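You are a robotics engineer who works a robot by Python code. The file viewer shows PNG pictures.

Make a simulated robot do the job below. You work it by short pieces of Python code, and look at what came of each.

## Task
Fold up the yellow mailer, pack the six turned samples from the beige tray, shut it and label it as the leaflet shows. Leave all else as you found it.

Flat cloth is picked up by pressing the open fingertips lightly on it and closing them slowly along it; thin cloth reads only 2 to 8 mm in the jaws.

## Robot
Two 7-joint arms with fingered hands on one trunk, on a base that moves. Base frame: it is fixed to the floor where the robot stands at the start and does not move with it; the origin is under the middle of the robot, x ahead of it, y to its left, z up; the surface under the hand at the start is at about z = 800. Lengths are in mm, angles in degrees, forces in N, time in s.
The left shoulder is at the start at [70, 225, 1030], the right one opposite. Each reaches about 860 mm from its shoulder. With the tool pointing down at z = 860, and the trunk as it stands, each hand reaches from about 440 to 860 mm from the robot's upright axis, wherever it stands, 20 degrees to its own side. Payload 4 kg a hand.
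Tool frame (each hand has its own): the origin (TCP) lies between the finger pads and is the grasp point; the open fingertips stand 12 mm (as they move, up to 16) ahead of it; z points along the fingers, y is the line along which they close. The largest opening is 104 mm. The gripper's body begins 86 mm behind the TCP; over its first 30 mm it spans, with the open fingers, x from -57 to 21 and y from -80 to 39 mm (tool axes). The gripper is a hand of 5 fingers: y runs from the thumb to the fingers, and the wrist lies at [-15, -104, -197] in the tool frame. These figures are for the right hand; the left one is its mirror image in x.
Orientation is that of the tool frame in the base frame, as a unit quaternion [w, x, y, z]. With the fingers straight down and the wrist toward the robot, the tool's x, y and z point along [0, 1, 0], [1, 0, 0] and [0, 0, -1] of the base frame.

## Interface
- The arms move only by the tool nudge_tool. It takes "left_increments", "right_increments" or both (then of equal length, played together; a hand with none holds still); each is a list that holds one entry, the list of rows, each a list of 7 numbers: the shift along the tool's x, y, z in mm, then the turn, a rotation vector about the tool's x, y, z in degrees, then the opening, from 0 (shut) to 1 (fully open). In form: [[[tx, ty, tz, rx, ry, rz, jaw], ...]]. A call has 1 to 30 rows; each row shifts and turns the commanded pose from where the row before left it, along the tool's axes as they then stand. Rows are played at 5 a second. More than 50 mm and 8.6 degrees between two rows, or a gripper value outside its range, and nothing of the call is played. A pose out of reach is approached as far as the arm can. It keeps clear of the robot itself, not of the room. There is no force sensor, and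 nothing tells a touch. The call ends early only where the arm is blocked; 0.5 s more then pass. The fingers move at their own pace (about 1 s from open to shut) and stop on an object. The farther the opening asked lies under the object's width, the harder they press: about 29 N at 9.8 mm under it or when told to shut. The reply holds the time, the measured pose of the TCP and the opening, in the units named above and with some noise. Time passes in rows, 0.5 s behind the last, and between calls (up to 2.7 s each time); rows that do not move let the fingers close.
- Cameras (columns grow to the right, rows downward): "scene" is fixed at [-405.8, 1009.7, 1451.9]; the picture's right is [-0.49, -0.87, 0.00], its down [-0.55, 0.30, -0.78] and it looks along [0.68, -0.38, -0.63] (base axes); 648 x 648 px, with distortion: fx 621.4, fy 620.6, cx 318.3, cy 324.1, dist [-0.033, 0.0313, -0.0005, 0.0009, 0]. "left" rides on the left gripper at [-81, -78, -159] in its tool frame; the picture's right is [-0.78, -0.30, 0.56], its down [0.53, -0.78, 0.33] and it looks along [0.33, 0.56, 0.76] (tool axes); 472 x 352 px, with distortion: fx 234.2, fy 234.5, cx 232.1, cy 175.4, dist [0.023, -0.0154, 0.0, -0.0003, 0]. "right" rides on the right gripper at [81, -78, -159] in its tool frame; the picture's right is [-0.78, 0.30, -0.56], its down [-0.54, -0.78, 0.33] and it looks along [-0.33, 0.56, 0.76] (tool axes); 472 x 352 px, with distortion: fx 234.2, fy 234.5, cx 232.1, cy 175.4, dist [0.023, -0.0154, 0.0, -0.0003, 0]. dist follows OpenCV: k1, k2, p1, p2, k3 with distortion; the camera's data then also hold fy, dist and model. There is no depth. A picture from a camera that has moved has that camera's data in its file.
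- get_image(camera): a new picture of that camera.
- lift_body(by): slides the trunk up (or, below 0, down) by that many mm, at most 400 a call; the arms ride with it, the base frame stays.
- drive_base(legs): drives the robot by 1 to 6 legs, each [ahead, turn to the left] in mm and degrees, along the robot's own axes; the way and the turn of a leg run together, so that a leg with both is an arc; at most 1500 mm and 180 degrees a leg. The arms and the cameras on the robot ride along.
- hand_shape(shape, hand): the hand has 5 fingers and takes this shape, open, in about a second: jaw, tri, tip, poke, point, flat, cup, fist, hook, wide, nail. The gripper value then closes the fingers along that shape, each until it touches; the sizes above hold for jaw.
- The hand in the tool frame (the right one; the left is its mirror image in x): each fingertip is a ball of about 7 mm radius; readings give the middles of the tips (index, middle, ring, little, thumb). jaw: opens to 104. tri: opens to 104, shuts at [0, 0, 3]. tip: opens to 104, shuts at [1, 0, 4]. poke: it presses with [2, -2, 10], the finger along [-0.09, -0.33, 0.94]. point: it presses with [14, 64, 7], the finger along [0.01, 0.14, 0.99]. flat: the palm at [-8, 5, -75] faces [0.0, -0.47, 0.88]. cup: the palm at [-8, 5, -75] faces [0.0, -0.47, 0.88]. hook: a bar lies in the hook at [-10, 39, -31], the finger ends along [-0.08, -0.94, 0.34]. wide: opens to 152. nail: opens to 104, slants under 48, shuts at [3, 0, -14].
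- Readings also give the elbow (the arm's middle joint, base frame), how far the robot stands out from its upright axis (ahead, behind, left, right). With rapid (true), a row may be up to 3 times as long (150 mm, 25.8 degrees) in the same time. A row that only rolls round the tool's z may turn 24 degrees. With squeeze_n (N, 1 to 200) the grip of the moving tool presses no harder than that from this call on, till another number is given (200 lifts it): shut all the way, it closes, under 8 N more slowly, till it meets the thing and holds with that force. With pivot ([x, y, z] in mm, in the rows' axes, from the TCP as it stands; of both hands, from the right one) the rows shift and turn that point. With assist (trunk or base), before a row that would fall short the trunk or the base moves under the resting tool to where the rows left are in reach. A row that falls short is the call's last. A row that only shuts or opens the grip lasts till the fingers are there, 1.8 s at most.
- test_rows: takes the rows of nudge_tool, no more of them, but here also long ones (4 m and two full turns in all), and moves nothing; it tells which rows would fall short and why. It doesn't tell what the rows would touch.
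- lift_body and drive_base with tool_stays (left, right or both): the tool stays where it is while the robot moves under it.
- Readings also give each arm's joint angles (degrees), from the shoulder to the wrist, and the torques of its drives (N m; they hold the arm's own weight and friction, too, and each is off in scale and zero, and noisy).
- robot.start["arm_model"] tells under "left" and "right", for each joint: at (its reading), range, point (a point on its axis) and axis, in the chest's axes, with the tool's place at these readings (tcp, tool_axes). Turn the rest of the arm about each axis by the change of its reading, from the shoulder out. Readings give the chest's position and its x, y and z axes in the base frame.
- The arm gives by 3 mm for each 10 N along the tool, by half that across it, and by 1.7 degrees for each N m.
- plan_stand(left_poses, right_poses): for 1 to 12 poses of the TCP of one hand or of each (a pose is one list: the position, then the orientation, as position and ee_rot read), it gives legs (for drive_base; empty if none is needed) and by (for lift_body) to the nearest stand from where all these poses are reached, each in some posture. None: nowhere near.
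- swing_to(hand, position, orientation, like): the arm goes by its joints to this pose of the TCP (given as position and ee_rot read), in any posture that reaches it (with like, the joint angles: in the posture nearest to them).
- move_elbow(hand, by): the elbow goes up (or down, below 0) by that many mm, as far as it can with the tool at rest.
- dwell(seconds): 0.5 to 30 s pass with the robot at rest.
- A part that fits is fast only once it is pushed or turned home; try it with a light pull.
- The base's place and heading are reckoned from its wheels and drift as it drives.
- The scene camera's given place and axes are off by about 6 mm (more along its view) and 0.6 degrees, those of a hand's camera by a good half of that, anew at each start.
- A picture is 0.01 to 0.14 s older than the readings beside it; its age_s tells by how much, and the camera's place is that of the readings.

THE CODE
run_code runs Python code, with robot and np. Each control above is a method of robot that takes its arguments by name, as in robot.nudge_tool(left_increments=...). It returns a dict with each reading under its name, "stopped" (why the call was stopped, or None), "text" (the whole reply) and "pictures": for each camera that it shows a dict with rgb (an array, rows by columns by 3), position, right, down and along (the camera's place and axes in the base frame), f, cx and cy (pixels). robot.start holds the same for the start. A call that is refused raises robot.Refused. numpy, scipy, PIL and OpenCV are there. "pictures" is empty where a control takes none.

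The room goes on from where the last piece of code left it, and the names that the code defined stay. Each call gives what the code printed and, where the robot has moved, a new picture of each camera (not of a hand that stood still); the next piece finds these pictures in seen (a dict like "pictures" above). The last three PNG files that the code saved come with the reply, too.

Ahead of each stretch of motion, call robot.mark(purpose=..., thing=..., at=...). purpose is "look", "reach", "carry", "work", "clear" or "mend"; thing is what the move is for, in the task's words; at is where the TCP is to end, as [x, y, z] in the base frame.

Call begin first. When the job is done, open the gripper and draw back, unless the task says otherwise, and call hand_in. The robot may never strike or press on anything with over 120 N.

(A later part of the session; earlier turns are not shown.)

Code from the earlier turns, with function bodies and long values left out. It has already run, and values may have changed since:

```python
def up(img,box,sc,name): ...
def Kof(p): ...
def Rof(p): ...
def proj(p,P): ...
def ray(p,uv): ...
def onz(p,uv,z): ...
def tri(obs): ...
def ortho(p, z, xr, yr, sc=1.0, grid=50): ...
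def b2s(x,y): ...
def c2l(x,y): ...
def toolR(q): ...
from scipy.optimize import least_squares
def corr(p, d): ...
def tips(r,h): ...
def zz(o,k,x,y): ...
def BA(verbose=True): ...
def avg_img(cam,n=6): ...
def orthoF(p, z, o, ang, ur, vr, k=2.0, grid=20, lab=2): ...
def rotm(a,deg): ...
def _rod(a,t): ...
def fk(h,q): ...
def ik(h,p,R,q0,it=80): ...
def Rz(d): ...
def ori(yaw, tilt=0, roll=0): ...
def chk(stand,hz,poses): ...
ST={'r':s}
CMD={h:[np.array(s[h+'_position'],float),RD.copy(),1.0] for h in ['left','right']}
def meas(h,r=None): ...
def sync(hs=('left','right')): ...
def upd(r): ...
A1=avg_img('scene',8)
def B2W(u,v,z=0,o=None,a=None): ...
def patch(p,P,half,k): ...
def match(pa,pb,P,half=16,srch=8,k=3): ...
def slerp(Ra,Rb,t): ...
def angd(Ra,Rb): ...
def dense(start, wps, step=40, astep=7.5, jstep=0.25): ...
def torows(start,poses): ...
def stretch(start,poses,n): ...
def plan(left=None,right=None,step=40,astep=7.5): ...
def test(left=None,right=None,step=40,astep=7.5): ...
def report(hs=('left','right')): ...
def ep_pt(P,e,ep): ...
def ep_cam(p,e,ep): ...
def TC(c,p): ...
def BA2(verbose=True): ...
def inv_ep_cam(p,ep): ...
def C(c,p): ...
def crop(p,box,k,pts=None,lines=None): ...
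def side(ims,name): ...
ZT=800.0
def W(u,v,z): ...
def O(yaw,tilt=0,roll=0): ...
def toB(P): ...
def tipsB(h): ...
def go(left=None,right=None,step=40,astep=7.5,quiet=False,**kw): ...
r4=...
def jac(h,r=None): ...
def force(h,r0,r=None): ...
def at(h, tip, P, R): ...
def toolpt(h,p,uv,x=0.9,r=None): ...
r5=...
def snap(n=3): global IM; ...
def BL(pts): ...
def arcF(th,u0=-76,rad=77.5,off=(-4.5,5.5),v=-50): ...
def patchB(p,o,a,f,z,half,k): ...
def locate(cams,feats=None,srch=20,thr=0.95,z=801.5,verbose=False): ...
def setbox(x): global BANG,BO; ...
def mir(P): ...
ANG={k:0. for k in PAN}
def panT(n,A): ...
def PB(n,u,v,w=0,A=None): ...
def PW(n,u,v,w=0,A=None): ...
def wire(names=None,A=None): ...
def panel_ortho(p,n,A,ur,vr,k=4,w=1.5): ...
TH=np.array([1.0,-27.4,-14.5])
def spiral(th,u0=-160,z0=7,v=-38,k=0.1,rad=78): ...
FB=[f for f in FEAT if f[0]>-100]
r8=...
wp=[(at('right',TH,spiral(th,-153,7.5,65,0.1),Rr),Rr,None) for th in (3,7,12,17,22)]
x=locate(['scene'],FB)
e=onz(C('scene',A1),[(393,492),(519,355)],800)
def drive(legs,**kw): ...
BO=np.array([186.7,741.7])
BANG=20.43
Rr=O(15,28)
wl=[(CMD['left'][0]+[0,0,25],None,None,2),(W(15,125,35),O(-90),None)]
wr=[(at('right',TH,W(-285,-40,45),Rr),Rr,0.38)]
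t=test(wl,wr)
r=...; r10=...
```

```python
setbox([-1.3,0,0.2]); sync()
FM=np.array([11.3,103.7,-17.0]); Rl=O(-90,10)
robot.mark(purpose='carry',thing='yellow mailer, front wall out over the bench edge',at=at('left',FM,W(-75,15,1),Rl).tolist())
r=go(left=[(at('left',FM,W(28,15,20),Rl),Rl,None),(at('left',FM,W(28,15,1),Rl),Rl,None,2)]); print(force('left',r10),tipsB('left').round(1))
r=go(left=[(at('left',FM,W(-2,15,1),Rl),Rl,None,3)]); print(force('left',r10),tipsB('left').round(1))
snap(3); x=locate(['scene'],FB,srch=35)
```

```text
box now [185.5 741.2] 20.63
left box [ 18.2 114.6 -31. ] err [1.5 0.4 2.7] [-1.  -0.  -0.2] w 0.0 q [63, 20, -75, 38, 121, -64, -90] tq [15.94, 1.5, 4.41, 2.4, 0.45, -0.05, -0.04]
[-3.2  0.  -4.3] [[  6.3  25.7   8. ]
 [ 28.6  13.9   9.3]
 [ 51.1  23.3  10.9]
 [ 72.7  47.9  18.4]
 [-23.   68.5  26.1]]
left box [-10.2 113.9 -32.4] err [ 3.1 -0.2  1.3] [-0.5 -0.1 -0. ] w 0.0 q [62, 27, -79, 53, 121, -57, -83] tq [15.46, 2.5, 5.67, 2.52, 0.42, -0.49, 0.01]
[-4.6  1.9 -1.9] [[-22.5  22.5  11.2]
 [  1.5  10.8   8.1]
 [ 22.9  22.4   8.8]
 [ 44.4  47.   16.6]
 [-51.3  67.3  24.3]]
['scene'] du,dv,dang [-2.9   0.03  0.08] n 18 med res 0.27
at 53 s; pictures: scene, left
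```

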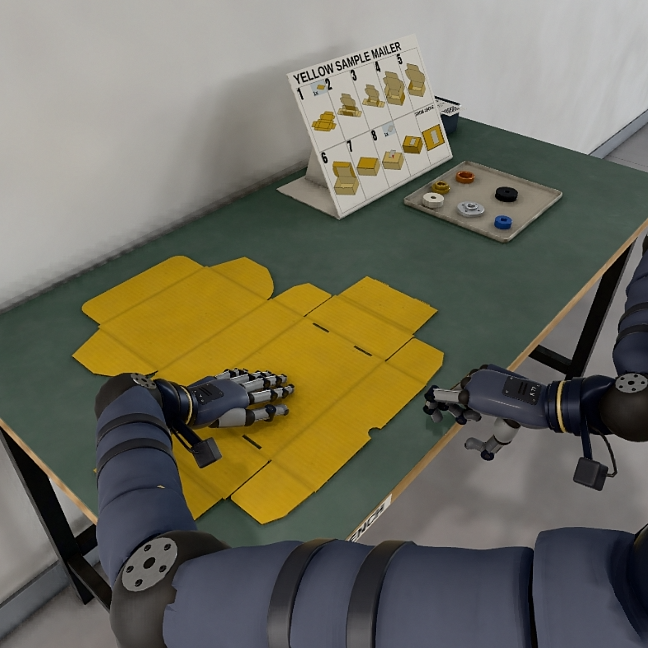

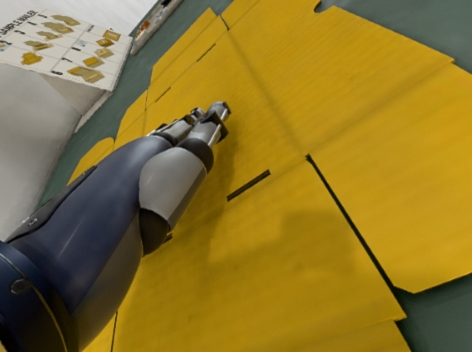

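```python
setbox(x)
IX=np.array([1.9,26.8,-13.9]); JM=np.array([11.0,24.0,4.4])   # right index (nail), left middle (jaw 0.33)
Rr=O(0,-7); Rl=O(0,-7)
robot.mark(purpose='reach',thing='far edges of the end flaps of the yellow mailer',at=at('right',IX,W(92,-250,6),Rr).tolist())
r=go(left=[(CMD['left'][0]+[0,0,60],O(-80,3),None)],quiet=True)
upd(robot.hand_shape(shape='jaw',hand='left')); CMD['left'][2]=1.0
wl=[(at('left',JM,W(94,250,40),Rl),Rl,0.33)]
wr=[(at('right',IX,W(-130,-150,80),O(5,5)),O(5,5),0.38),(at('right',IX,W(93,-250,35),Rr),Rr,0.38)]
t=test(wl,wr)
if 'fall short' not in t['text']:
    r=go(wl,wr); r11=r; print(r['left_fingertips'])
    JM=np.array(r['left_fingertips'][1])
    r=go([(at('left',JM,W(94,250,6),Rl),None,None,3)],[(at('right',IX,W(93,-250,6),Rr),None,None,3)])
    print(force('left',r11),force('right',r11)); print(tipsB('left').round(1),tipsB('right')[[0,4]].round(1))
```

```text
box now [182.8 740.3] 20.71
11 rows: every row is in reach
left fingertips at the last pose, as now bent (base frame): [[222.0, 1004.0, 838.0], [217.0, 1020.0, 837.0], [213.0, 1037.0, 840.0], [206.0, 1052.0, 861.0], [115.0, 962.0, 852.0]]
right fingertips at the last pose, as now bent (base frame): [[359.0, 542.0, 836.0], [338.0, 522.0, 873.0], [342.0, 507.0, 881.0], [345.0, 495.0, 887.0], [308.0, 523.0, 844.0]]
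left box [ 72.7 240.5  48.3] err [2.  1.5 1. ] [-0.1  0.   0.4] w 35.9 q [83, 36, -101, 72, 65, -52, 51] tq [18.46, 0.57, 7.99, -0.09, -0.29, 0.46, 0.0]
right box [  67.7 -250.4   25. ] err [3.  1.5 0.5] [ 0.2 -0.2  0.2] w 40.4 q [76, 34, -93, 61, 69, -48, 32] tq [18.88, 2.6, 7.91, 0.33, -0.1, 0.51, -0.17]
[[-5.8, 23.7, 4.0], [10.8, 24.6, 4.8], [27.6, 25.0, -0.3], [43.5, 27.8, -13.0], [0.4, -26.4, 2.8]]
left box [ 71.4 238.4  14.7] err [ 1.2 -0.8  0.9] [ 0.  -0.2  0.1] w 33.6 q [79, 35, -101, 69, 63, -49, 51] tq [17.61, 1.82, 7.34, 0.45, -0.3, 0.41, 0.07]
right box [  67.  -250.7   -3.1] err [2.3 1.2 1.4] [-0.2 -0.3  0.1] w 40.4 q [73, 32, -93, 57, 68, -45, 32] tq [18.34, 2.13, 7.6, 0.8, -0.04, 0.41, -0.16]
[-0.9  0.5 -0.7] [-0.7  0.6 -0.5]
[[ 94.4 232.7   7.9]
 [ 94.8 249.3   7.8]
 [ 96.2 266.1  12. ]
 [100.4 282.   24.3]
 [ 46.7 238.5  15.4]] [[  96.  -249.1    7.8]
 [  40.7 -248.1   14.4]]
at 58 s; pictures: scene, right, left
```

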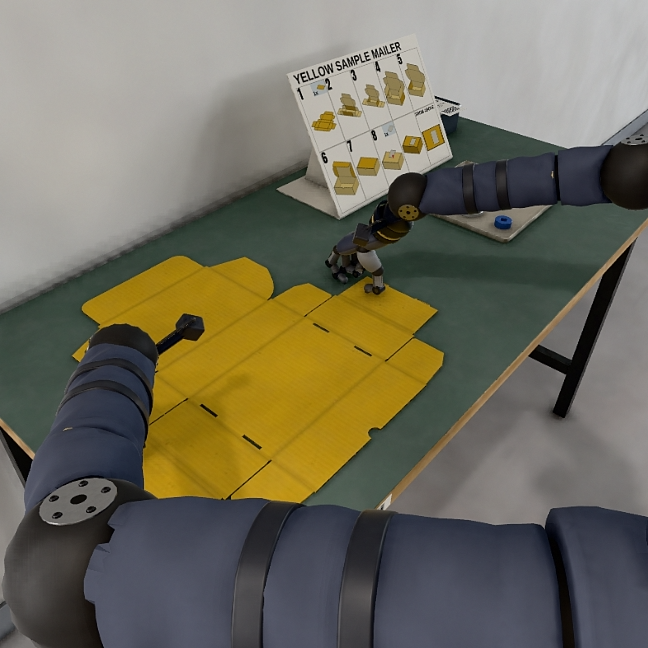

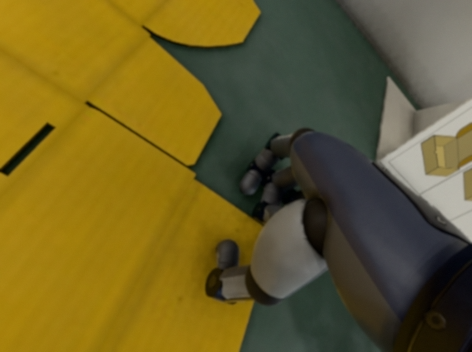

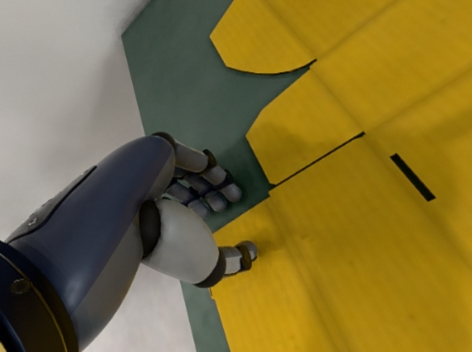

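```python
robot.mark(purpose='carry',thing='yellow mailer, front wall out over the bench edge',at=at('right',IX,W(-22,-250,3),Rr).tolist())
r=go([(at('left',JM,W(90,250,3.5),Rl),None,None),(at('left',JM,W(-22,250,3.5),Rl),None,None,9)],[(at('right',IX,W(88,-250,3.5),Rr),None,None),(at('right',IX,W(-24,-250,3.5),Rr),None,None,9)])
print(force('left',r11),force('right',r11)); print(tipsB('left').round(1),tipsB('right')[[0,4]].round(1))
snap(3); setbox([-103,0,0])
for c in ['scene','left','right']: locate([c],FB,srch=30)
side([crop(IM['right'],(150,110,320,300),4,tips(r,'right'))],'a.png')
```

```text
left box [-43.  237.7  16.8] err [ 2.9 -1.5  5.5] [-0.2 -0.6  0.1] w 32.7 q [79, 49, -104, 101, 47, -56, 72] tq [11.41, 1.7, 5.43, 1.4, 0.37, -0.25, -0.09]
right box [ -49.9 -250.7   -3.3] err [2.4 1.2 3.7] [ 0.1 -0.8 -0.1] w 40.2 q [71, 51, -95, 93, 50, -50, 55] tq [10.74, 3.09, 6.9, 1.64, 0.26, -0.14, -0.25]
[-4.9  0.7 -5.9] [-3.6  0.9 -5.6]
[[-20.5 231.6   9.3]
 [-19.5 248.5  10. ]
 [-18.1 265.3  14.2]
 [-14.  281.3  26.5]
 [-67.7 237.8  17.4]] [[ -21.2 -250.4    7.8]
 [ -76.3 -248.2   14. ]]
box now [ 86.4 703.8] 20.71
['scene'] du,dv,dang [ 1.53  0.67 -0.34] n 19 med res 0.21
['left'] du,dv,dang [ 2.3  -1.53  0.01] n 2 med res 0.13
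['right'] du,dv,dang [-1.8   2.47  0.02] n 2 med res 0.13
at 61 s; pictures: scene, right, left, a.png
```

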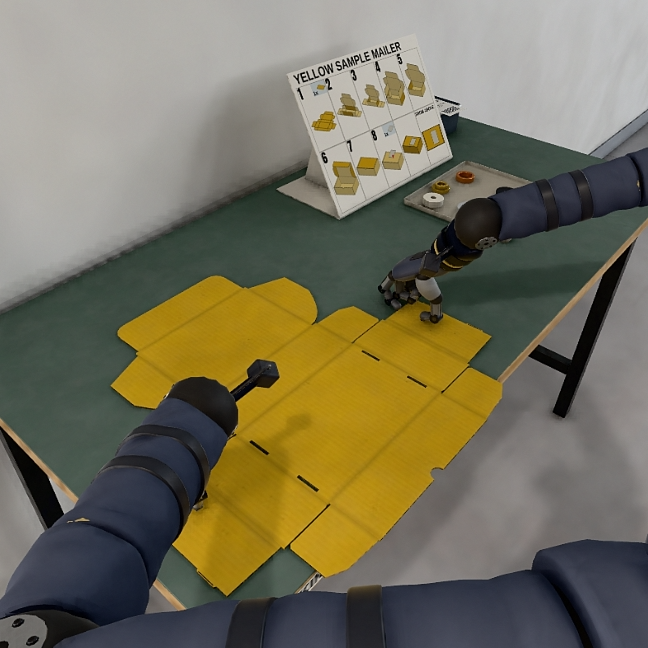

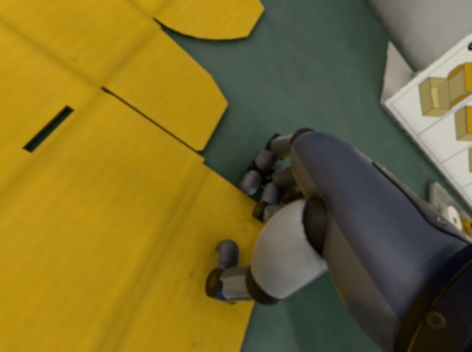

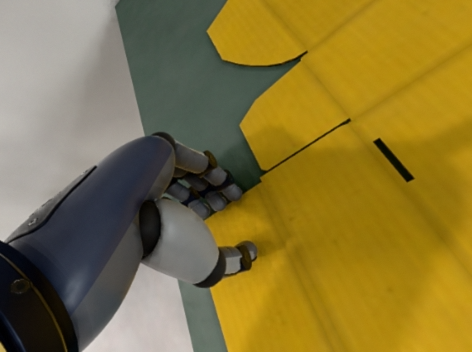

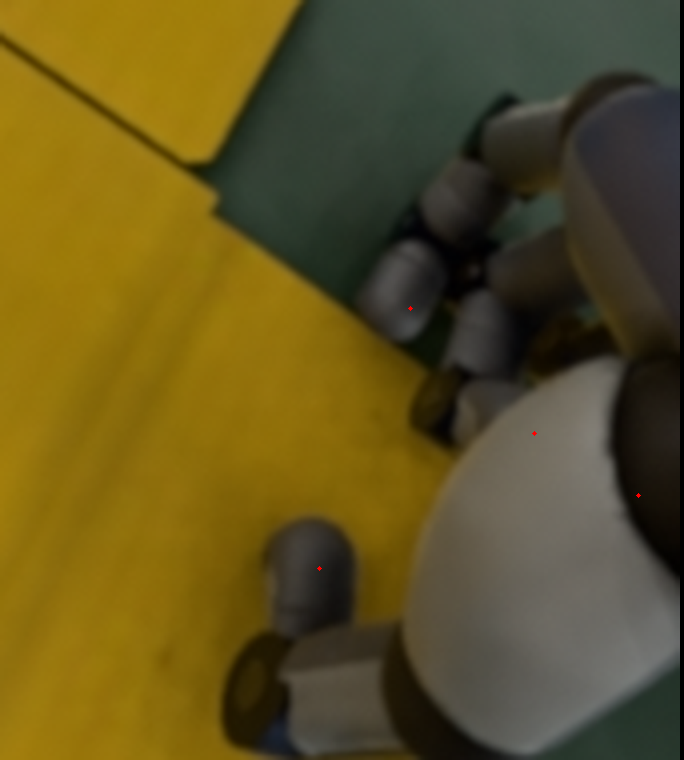

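```python
setbox([1.0,0.5,-0.3])
print(toB(onz(C('scene',A1),[(393,492),(519,355)],800)).round())
def hookF(th,rad,v=-40,off=10):
    t=np.radians(th); return W(-81-rad*np.cos(t)-off*np.sin(t),v,1+rad*np.sin(t)-off*np.cos(t))
Rr=O(15,28)
wl=[(CMD['left'][0]+[0,0,25]+Rz(BANG)@[5,0,0],None,None),(W(20,85,45),O(-85),0.6),(W(15,75,22),O(-90),0.6),(W(15,75,9),None,None,2)]
wr=[(CMD['right'][0]+[0,0,30]+Rz(BANG)@[5,0,0],None,None),(at('right',TH,W(-150,-70,40),O(12,22)),O(12,22),None),(at('right',TH,W(-184,-45,15),Rr),Rr,None),(at('right',TH,W(-182,-45,-14),Rr),Rr,None,2)]
t=test(wl,wr); t2=test(wl,wr+[(at('right',TH,hookF(-4,67),Rr),Rr,None)]+[(at('right',TH,hookF(th,58),O(15,max(0,28-th*0.6))),O(15,max(0,28-th*0.6)),None) for th in (25,50,75,100,120)])
if 'fall short' not in t['text']:
    robot.mark(purpose='reach',thing='front wall of the yellow mailer',at=wr[-1][0].tolist())
    r=go(wl,wr); print(force('left',r4),tipsB('left').round(1),tipsB('right')[[0,4]].round(1))
    snap(3)
    for c in ['scene','left','right']: locate([c],FB,srch=15)
    side([crop(IM['right'],(100,110,330,352),3,tips(r,'right'),wire(['front']))],'a.png')
```

```text
box now [ 87.2 704.6] 20.41
[[-131.   60.    0.]
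 [-131. -281.    0.]]
16 rows: every row is in reach
left fingertips at the last pose, as now bent (base frame): [[78.0, 756.0, 806.0], [94.0, 762.0, 807.0], [110.0, 766.0, 811.0], [125.0, 770.0, 824.0], [67.0, 804.0, 807.0]]
right fingertips at the last pose, as now bent (base frame): [[-28.0, 629.0, 812.0], [-57.0, 595.0, 826.0], [-53.0, 579.0, 831.0], [-50.0, 566.0, 836.0], [-69.0, 601.0, 786.0]]
20 rows: every row is in reach
left fingertips at the last pose, as now bent (base frame): [[79.0, 756.0, 806.0], [94.0, 762.0, 807.0], [110.0, 766.0, 811.0], [126.0, 770.0, 824.0], [67.0, 804.0, 807.0]]
right fingertips at the last pose, as now bent (base frame): [[88.0, 679.0, 856.0], [69.0, 653.0, 889.0], [76.0, 638.0, 897.0], [81.0, 627.0, 903.0], [43.0, 648.0, 857.0]]
left box [15.6 72.5 16.2] err [ 0.6 -2.5  7.2] [-0.1  0.   0.1] w 62.2 q [75, 34, -98, 84, 108, -44, -50] tq [13.75, 1.03, 5.28, 0.5, -0.15, 0.38, -0.02]
right box [-153.5  -36.4  -13.4] err [-1.7  1.5  0.5] [ 0.4 -0.3  0.2] w 41.0 q [41, 41, -108, 128, -38, -78, 96] tq [7.35, 3.6, 5.28, 5.57, -0.53, -0.23, -0.27]
[ 1.5 -0.2 -8.3] [[  9.9  33.6  12.8]
 [ 26.5  35.4  12.5]
 [ 42.8  33.9  16.2]
 [ 59.1  31.9  29. ]
 [ 15.  111.1  13.3]] [[-136.9  -31.6   12. ]
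 [-184.7  -42.2  -14.2]]
['scene'] du,dv,dang [-0.43  0.15  0.11] n 17 med res 0.19
['left'] du,dv,dang [-0.54 -4.47  0.3 ] n 8 med res 0.35
too few
at 65 s; pictures: scene, right, left, a.png
```

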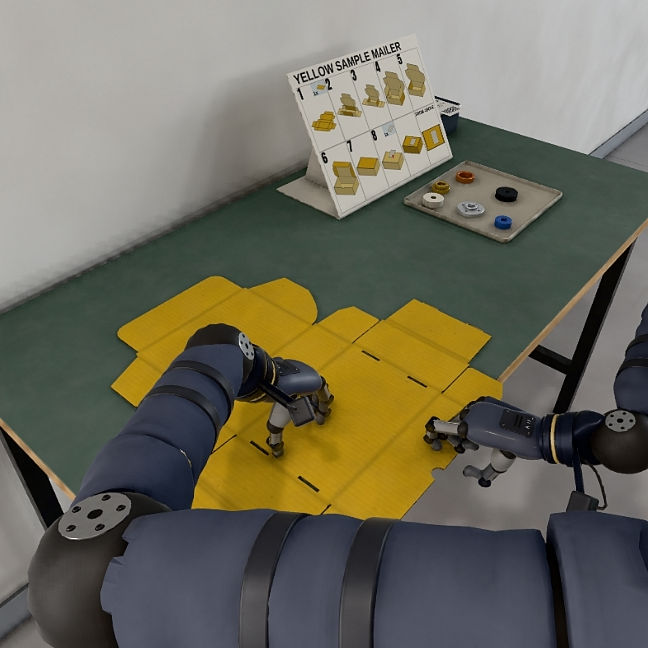

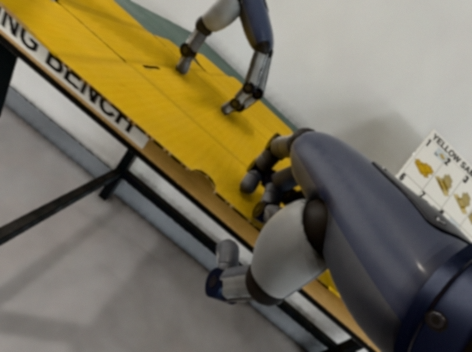

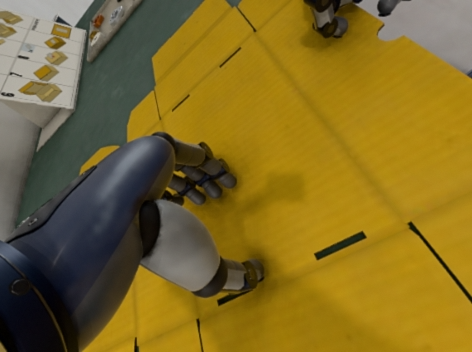

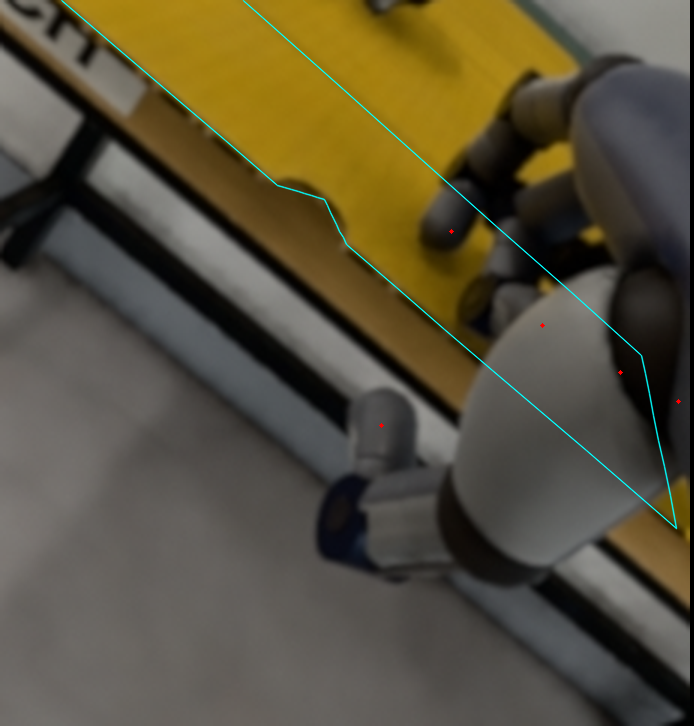

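```python
def RF(th): return O(15,max(0,28-max(th,0)*0.55))
wp=[(at('right',TH,W(-147,-40,-13),Rr),Rr,None,3)]+[(at('right',TH,hookF(th,rad),RF(th)),RF(th),None) for th,rad in ((2,66),(10,64),(20,61),(30,59),(42,58),(54,58),(66,58),(78,58),(88,58),(97,58),(105,58))]
robot.mark(purpose='work',thing='front wall of the yellow mailer',at=wp[-1][0].tolist())
r=go(right=wp); print(force('right',r5),tipsB('right')[[0,4]].round(1))
snap(3); locate(['scene'],FB,srch=15)
def views(names=None,A=None,k=2,sbox=(100,250,520,560)):
    w=wire(names,A)
    side([crop(IM['left'],(100,0,472,352),k,None,w),crop(IM['right'],(0,0,372,352),k,None,w)],'a.png')
    side([crop(IM['scene'],sbox,2.5,None,w)],'b.png')
w=wire(['front','feL','feR'],{'front':105})
side([crop(IM['left'],(150,0,472,352),2,None,w),crop(IM['scene'],(250,330,520,560),3,None,w)],'a.png')
```

```text
right box [-49.6 -32.4  44.8] err [-0.7  1.5 -0.3] [ 0.3 -0.3  0.4] w 40.5 q [66, 36, -91, 119, 30, -73, 73] tq [13.69, 0.25, 9.61, 2.46, -0.97, 0.47, -0.07]
[6.8 2.6 1.9] [[-23.5 -24.8  59.1]
 [-75.7 -36.2  60.4]]
too few
at 68 s; pictures: scene, right, left, a.png
```

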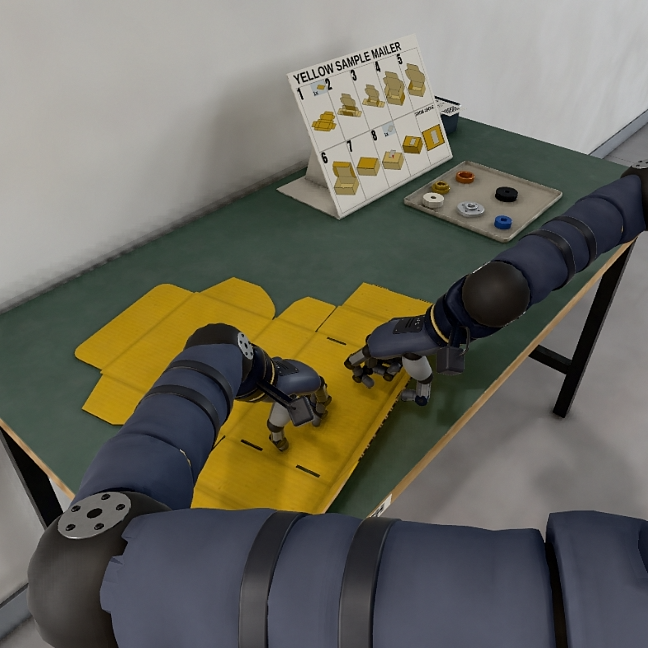

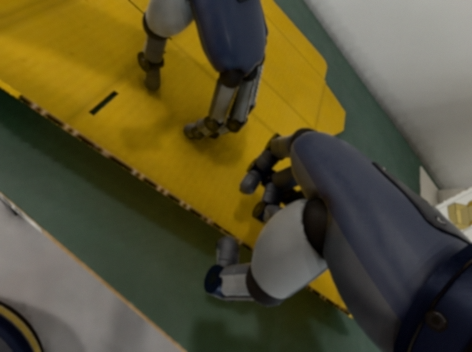

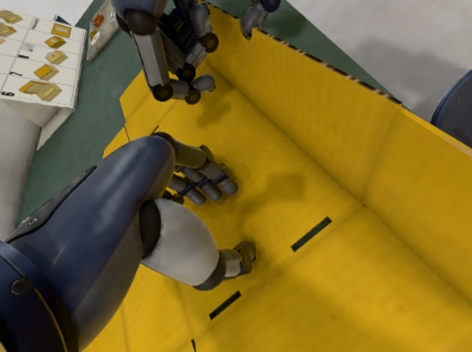

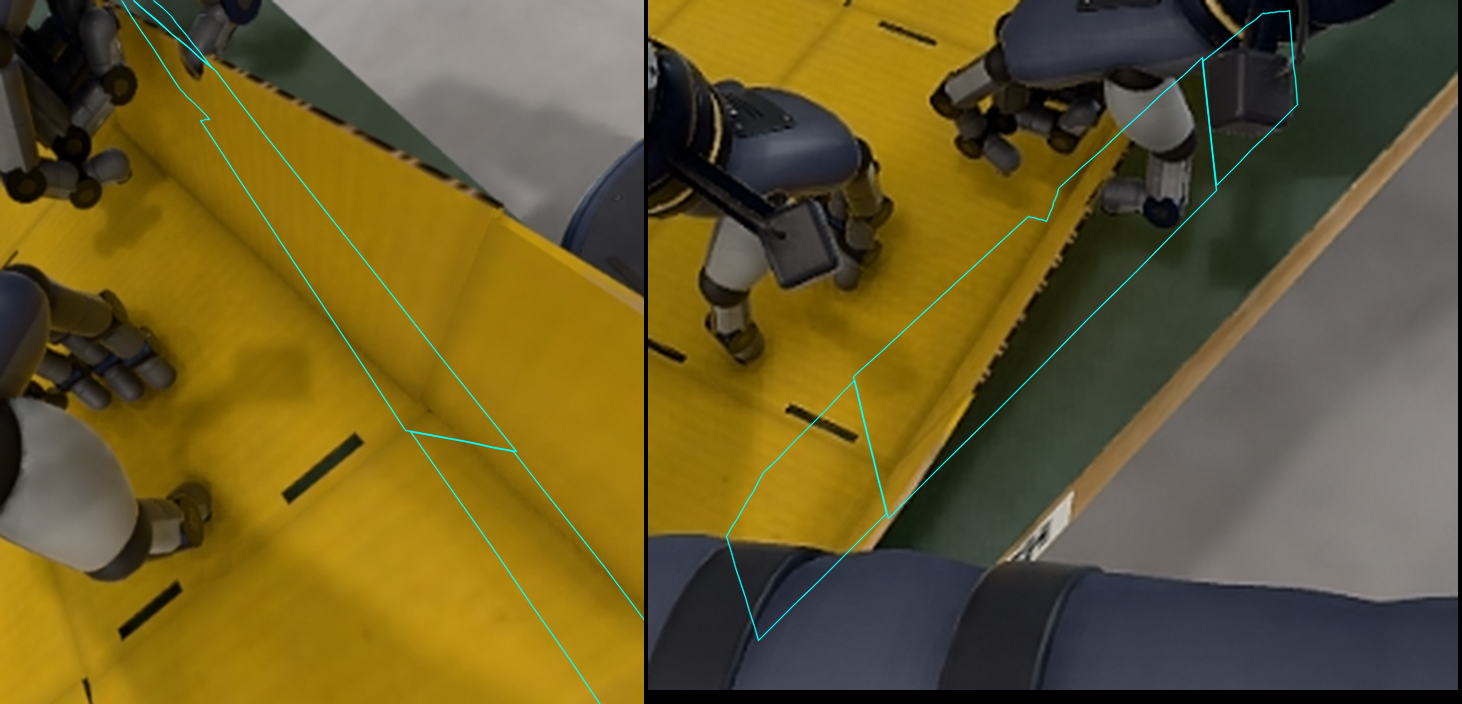

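```python
def fitpts(obs,free,pose=True,verbose=True,apply=True):
    # obs: (cam or picture, panel, u, v, w, (px,py))
    global BO,BANG
    def res(x):
        A={**ANG,**dict(zip(free,x[3:]))}; o=BO+x[:2]; a=BANG+x[2]; r=[]
        for c,n,u,v,w,uv in obs:
            P=PB(n,u,v,w,A); P=Rz(a)@P+[o[0],o[1],ZT]
            r+=list(proj(IM[c] if isinstance(c,str) else c,P)[0]-uv)
        r+=list(x[:3]*(0.002 if pose else 100)); r+=list((x[3:]-[ANG[k] for k in free])*0.002)
        return np.array(r)
    o=least_squares(res,np.r_[0,0,0,[ANG[k] for k in free]]+1e-3,loss='soft_l1'); x=o.x
    if verbose: print('shift',(Rz(BANG).T@np.r_[x[:2],0])[:2].round(1),'turn',x[2].round(2),dict(zip(free,x[3:].round(1).tolist())),'res',o.fun[:2*len(obs)].round(1).tolist())
    if apply:
        BO=BO+x[:2];BANG=BANG+x[2]; ANG.update(dict(zip(free,x[3:])))
    return x
ANG['front']=60
fitpts([('scene','base',44,121,1,(251,444)),('scene','base',-43,121,1,(307.5,470.5)),('scene','base',44,-121,1,(336,339.5)),('scene','duL',289,186,1,(83,408)),('scene','duR',289,-186,1,(233,278))],[])
x=locate(['scene'],FB,srch=15); setbox(x)
for c in ['scene','left','right']: locate([c],FB,srch=15)
fitpts([('left','front',-159,125,0,zz((150,0),2,500,213)),('scene','front',-159,125,0,zz((250,330),3,975-648,393))],['front'],pose=False)
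print(tipsB('left').round(1),tipsB('right')[[0,4]].round(1))
w=wire()
side([crop(IM['left'],(150,0,472,352),2,None,w),crop(IM['scene'],(250,330,520,560),3,None,w)],'a.png')
```

```text
shift [37.7 -2.8] turn 11.8 {} res [0.5, 0.1, 0.3, -0.2, -0.3, 1.8, -0.9, -0.2, 0.2, -1.2]
['scene'] du,dv,dang [-0.34  0.45  0.19] n 14 med res 0.24
box now [123.  715.4] 32.4
['scene'] du,dv,dang [ 0.03 -0.08 -0.  ] n 14 med res 0.08
['left'] du,dv,dang [ 0.93 -5.88  0.11] n 4 med res 0.53
['right'] du,dv,dang [ 2.87  0.57 -0.06] n 4 med res 0.56
shift [-0. -0.] turn 0.0 {'front': 66.5} res [3.0, 2.7, -0.7, -1.2]
[[-15.3  49.1   9.2]
 [ -0.8  42.1  11.5]
 [ 14.6  35.6  13.7]
 [ 30.1  30.2  26.5]
 [  0.3 103.1  11.6]] [[ -64.1   -9.3   59.1]
 [-117.6   -9.6   60.4]]
at 68 s; pictures: a.png
```

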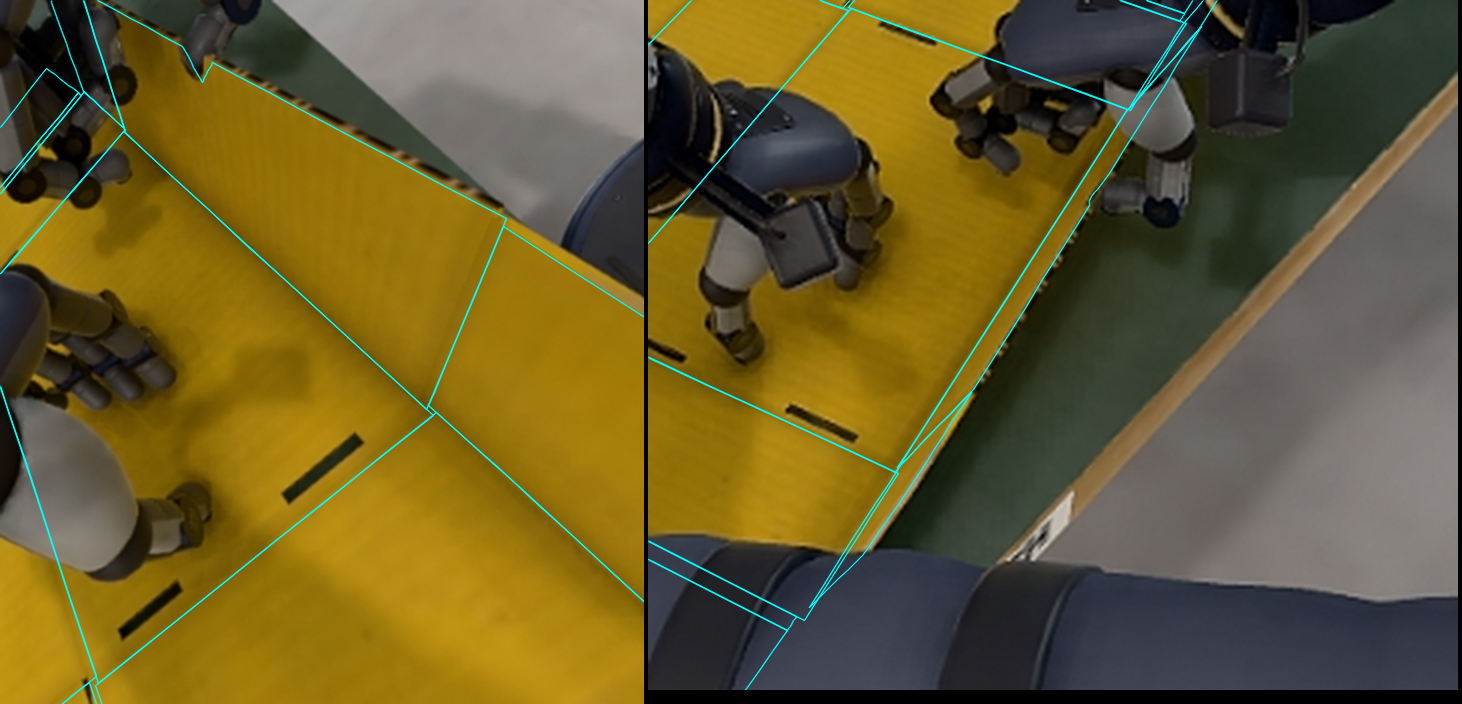

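```python
Rr=O(0,0)
wp=[(at('right',TH,hookF(th,rad,v),Rr),Rr,None) for th,rad,v in ((66,60,-24),(74,60,-27),(83,60,-27),(92,60,-27),(101,60,-27),(110,60,-27))]
robot.mark(purpose='work',thing='front wall of the yellow mailer',at=wp[-1][0].tolist())
r=go(left=[(CMD['left'][0]+[0,0,-8],None,None,2)]); print(force('left',r4),tipsB('left').round(1))
r=go(right=wp); print(tipsB('right')[[0,4]].round(1)); r12=r
snap(3); x=locate(['scene'],FB,srch=25)
if x is not None: setbox(x)
w=wire(A={'front':110})
side([crop(IM['left'],(150,0,472,352),2,None,w),crop(IM['scene'],(200,300,470,530),3,None,w)],'a.png')
```

```text
left box [-4.8 76.5 16.6] err [ 0.9 -3.9 15.6] [-0.1 -0.2  0.2] w 54.0 q [75, 33, -98, 83, 108, -44, -50] tq [6.47, 3.94, -0.95, -1.02, -1.22, -1.14, -0.26]
[  0.7   3.8 -21.7] [[-17.8  43.7  12. ]
 [ -1.9  37.7  14.5]
 [ 13.9  33.2  16.6]
 [ 29.4  27.8  29.5]
 [  1.7 106.1  15. ]]
right box [-44.5 -26.   48.6] err [-2.   2.   2.3] [-0.2 -0.4  0.4] w 41.2 q [68, 33, -90, 110, 34, -70, 70] tq [16.03, 2.1, 10.36, 1.34, -1.35, 0.33, -0.12]
[[-17.3 -25.4  62.9]
 [-73.  -22.9  63.6]]
['scene'] du,dv,dang [1.46 0.09 0.42] n 12 med res 0.27
box now [124.2 716.3] 32.82
at 70 s; pictures: scene, right, left, a.png
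```

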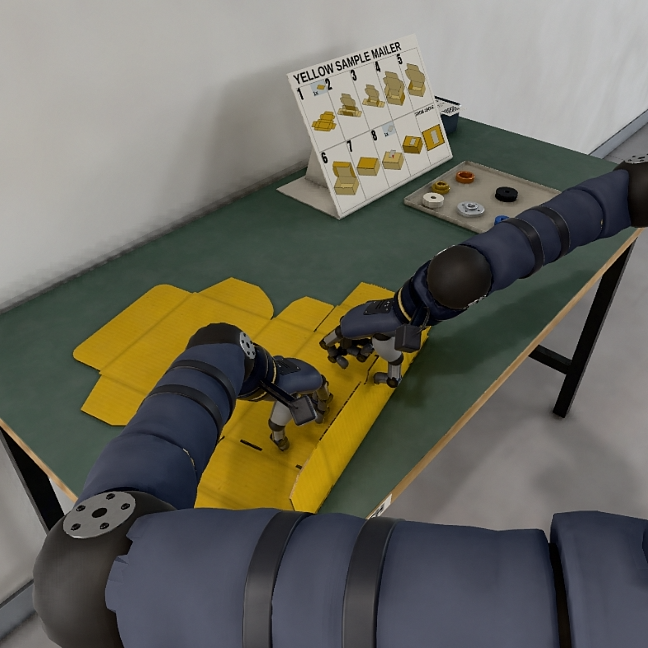

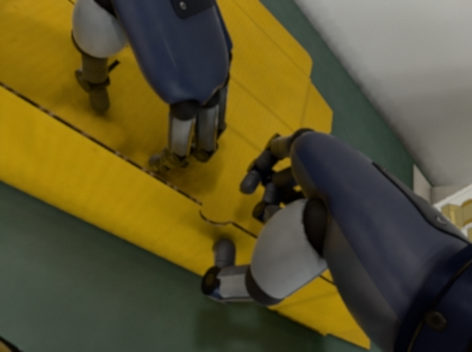

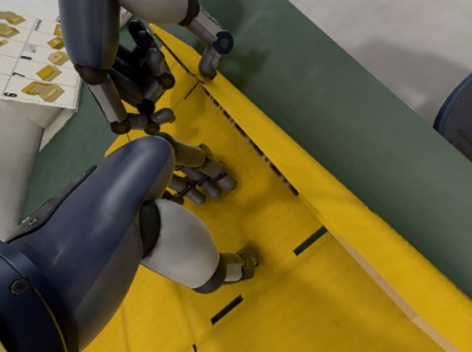

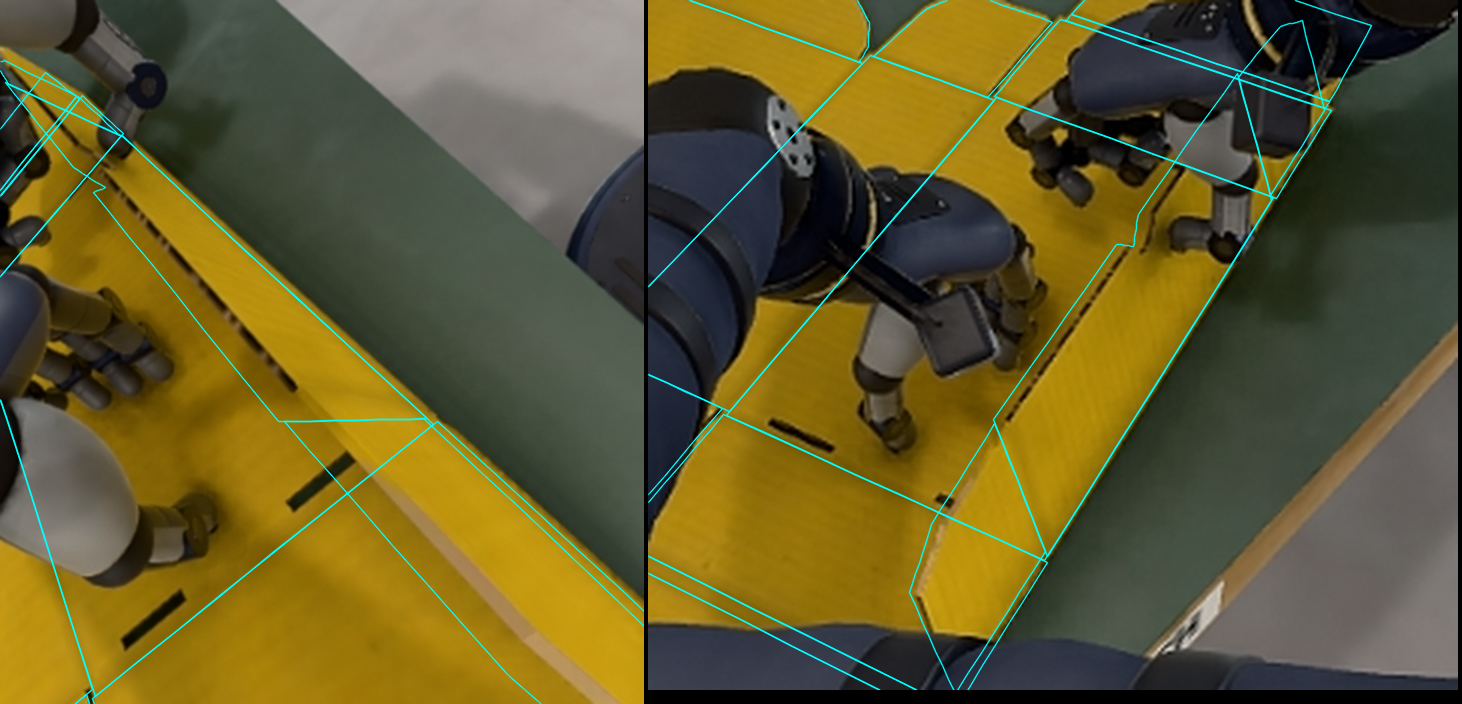

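```python
fitpts([('left','front',-159,125,0,zz((150,0),2,295,389)),('scene','front',-159,125,0,zz((200,300),3,1007-648,420))],['front'],pose=False)
wp=[(at('right',TH,hookF(th,60,-30),Rr),Rr,None) for th in (98,86,75,65)]
robot.mark(purpose='work',thing='front wall of the yellow mailer',at=wp[-1][0].tolist())
r=go(right=wp); print(tipsB('right')[[0,4]].round(1),force('right',r12)); r13=r
snap(3)
w=wire(['front','feL'],A={'front':80})+wire(['front','feL'],A={'front':70})
side([crop(IM['left'],(150,0,472,352),2,None,w),crop(IM['right'],(50,50,330,330),2.5,None,w)],'a.png')
```

```text
shift [ 0. -0.] turn 0.0 {'front': 104.7} res [1.8, 4.4, 0.3, 0.6]
right box [-86.1 -28.7  38.2] err [2.  2.5 1.5] [ 0.3 -0.2  0.2] w 40.1 q [65, 37, -91, 117, 29, -72, 74] tq [12.65, 1.25, 8.45, 2.85, -0.53, 0.17, -0.21]
[[ -58.8  -28.5   52.4]
 [-114.5  -27.    52.6]] [-4.7  1.3 -2. ]
at 72 s; pictures: scene, right, a.png
```

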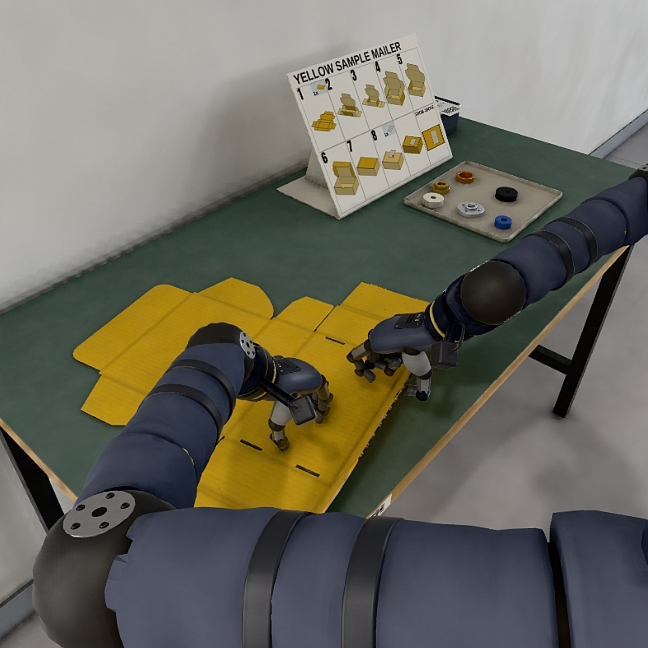

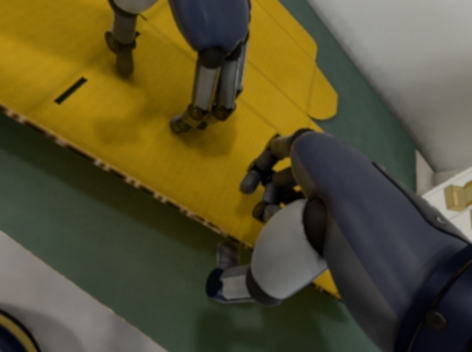

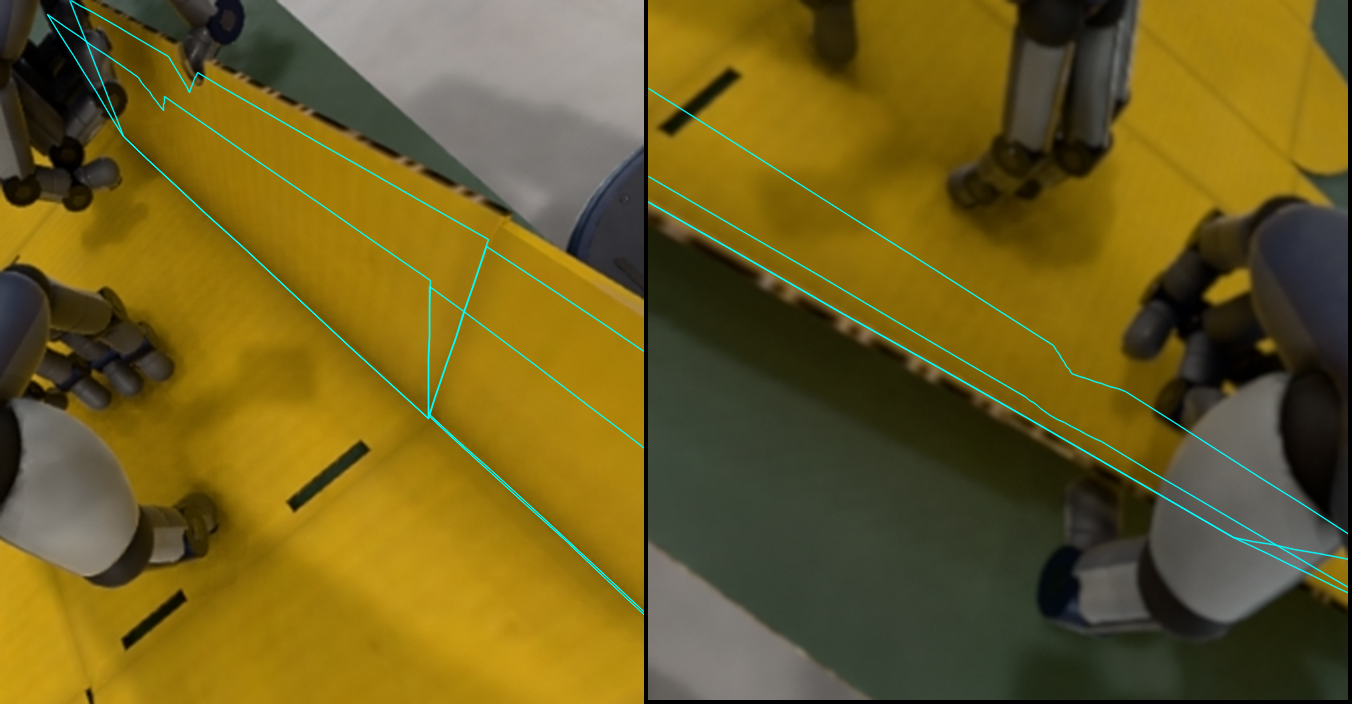

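```python
wp=[(at('right',TH,hookF(th,60,-30),O(0,tl)),O(0,tl),None) for th,tl in ((55,7),(45,14),(35,20))]
robot.mark(purpose='look',thing='spring-back of the front wall',at=wp[-1][0].tolist())
r=go(right=wp); print(tipsB('right')[[0,4]].round(1),force('right',r13))
snap(3)
w=wire(['front','feL'],A={'front':60})+wire(['front','feL'],A={'front':50})+wire(['front','feL'],A={'front':40})
side([crop(IM['left'],(150,0,472,352),2,None,w),crop(IM['right'],(50,50,330,330),2.5,None,w)],'a.png')
```

```text
right box [-104.8  -28.4   23.9] err [0.4 2.6 0.9] [ 0.3 -0.4  0.5] w 40.1 q [54, 42, -96, 125, -8, -70, 87] tq [9.81, 2.78, 6.99, 4.18, -0.6, 0.12, -0.13]
[[ -84.1  -28.    46.6]
 [-136.5  -27.    27.6]] [-6.3 -1.3  1.9]
at 73 s; pictures: scene, right, a.png
```

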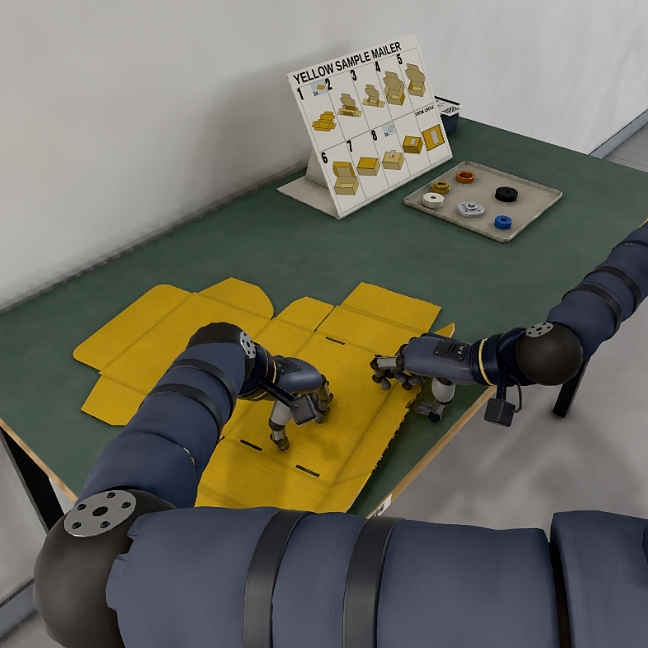

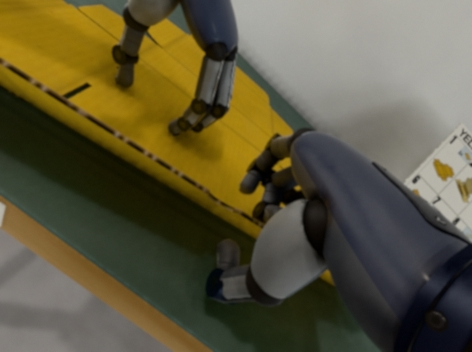

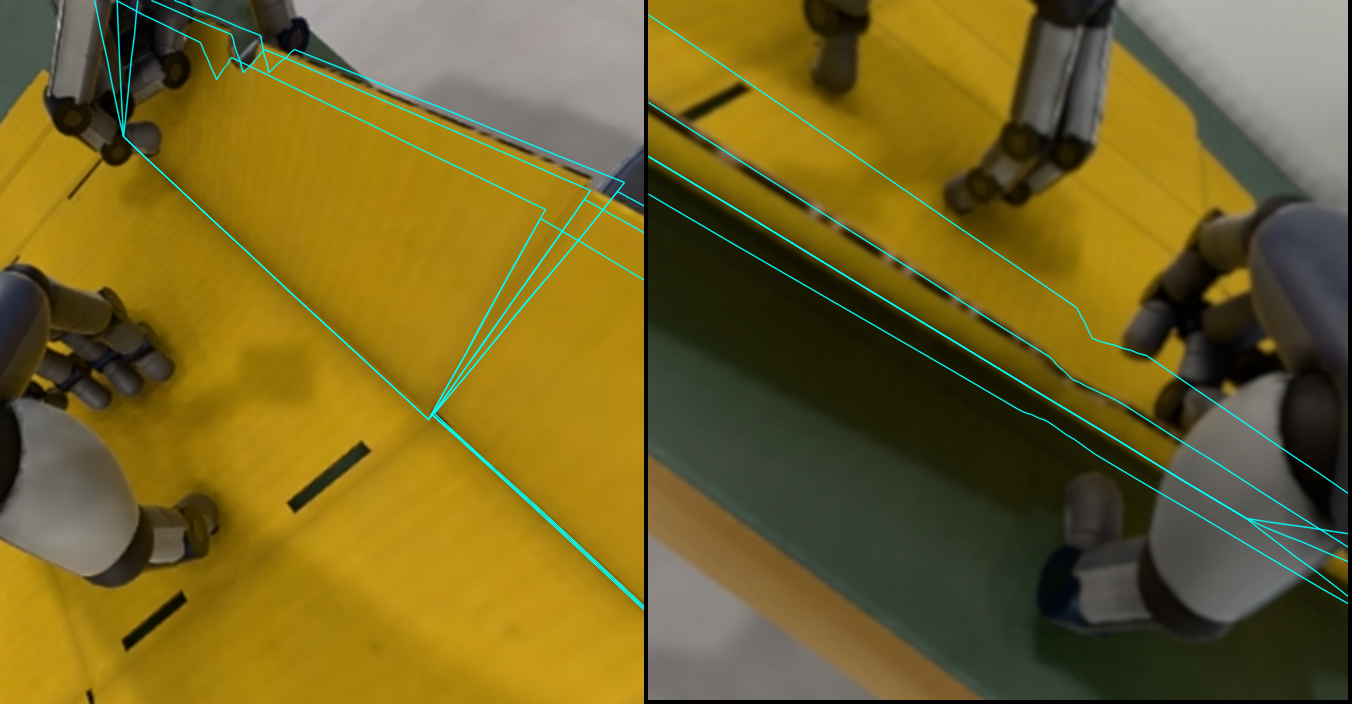

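```python
Rl=O(-90)
pl=CMD['left'][0]
robot.mark(purpose='reach',thing='base of the yellow mailer',at=W(58,10,2).tolist())
wl=[(pl+[0,0,26],None,None,2),(W(58,10,26),Rl,0.8),(W(58,10,2),Rl,None,3)]
t=test(wl)
if 'fall short' not in t['text']:
    r=go(wl); print(tipsB('left').round(1))
    Rr=O(0,18)
    wp=[(at('right',TH,hookF(th,60,-32),Rr),Rr,None) for th in (50,65,80,95,108,120,130,138)]
    robot.mark(purpose='work',thing='front wall of the yellow mailer',at=wp[-1][0].tolist())
    r=go(right=wp); print(tipsB('right')[[0,4]].round(1),force('right',r12)); r14=r
    snap(3); x=locate(['scene'],FB,srch=25)
    if x is not None: setbox(x)
    w=wire(['front','feL'],A={'front':130})
    side([crop(IM['left'],(150,0,472,352),2,None,w),crop(IM['right'],(50,50,330,330),2.5,None,w)],'a.png')
```

```text
8 rows: every row is in reach
left fingertips at the last pose, as now bent (base frame): [[182.0, 724.0, 800.0], [198.0, 730.0, 801.0], [213.0, 739.0, 804.0], [226.0, 745.0, 816.0], [151.0, 781.0, 801.0]]
left box [59.8  7.3 13. ] err [ 1.8 -2.7 11. ] [-0.7 -0.4  0.1] w 84.1 q [76, 19, -97, 64, 108, -42, -43] tq [10.85, 1.7, 1.5, -0.19, -0.62, -0.35, -0.12]
[[ 53.7 -41.    9.6]
 [ 71.1 -40.3  10.8]
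 [ 87.5 -42.3  13.9]
 [102.7 -42.7  29.1]
 [ 60.3  58.2   9.9]]
right box [-13.3 -29.9  46.7] err [-0.8  3.1  3.4] [-0.1 -0.5  0.5] w 40.2 q [62, 35, -91, 110, 8, -62, 80] tq [13.93, 1.16, 9.48, 1.55, -1.17, 0.31, -0.12]
[[  8.1 -29.3  68.7]
 [-44.3 -29.   52.6]] [-0.3  1.1 -2.2]
['scene'] du,dv,dang [ 0.61 -1.49  0.58] n 7 med res 0.19
box now [125.5 715.3] 33.39
at 77 s; pictures: scene, right, left, a.png
```

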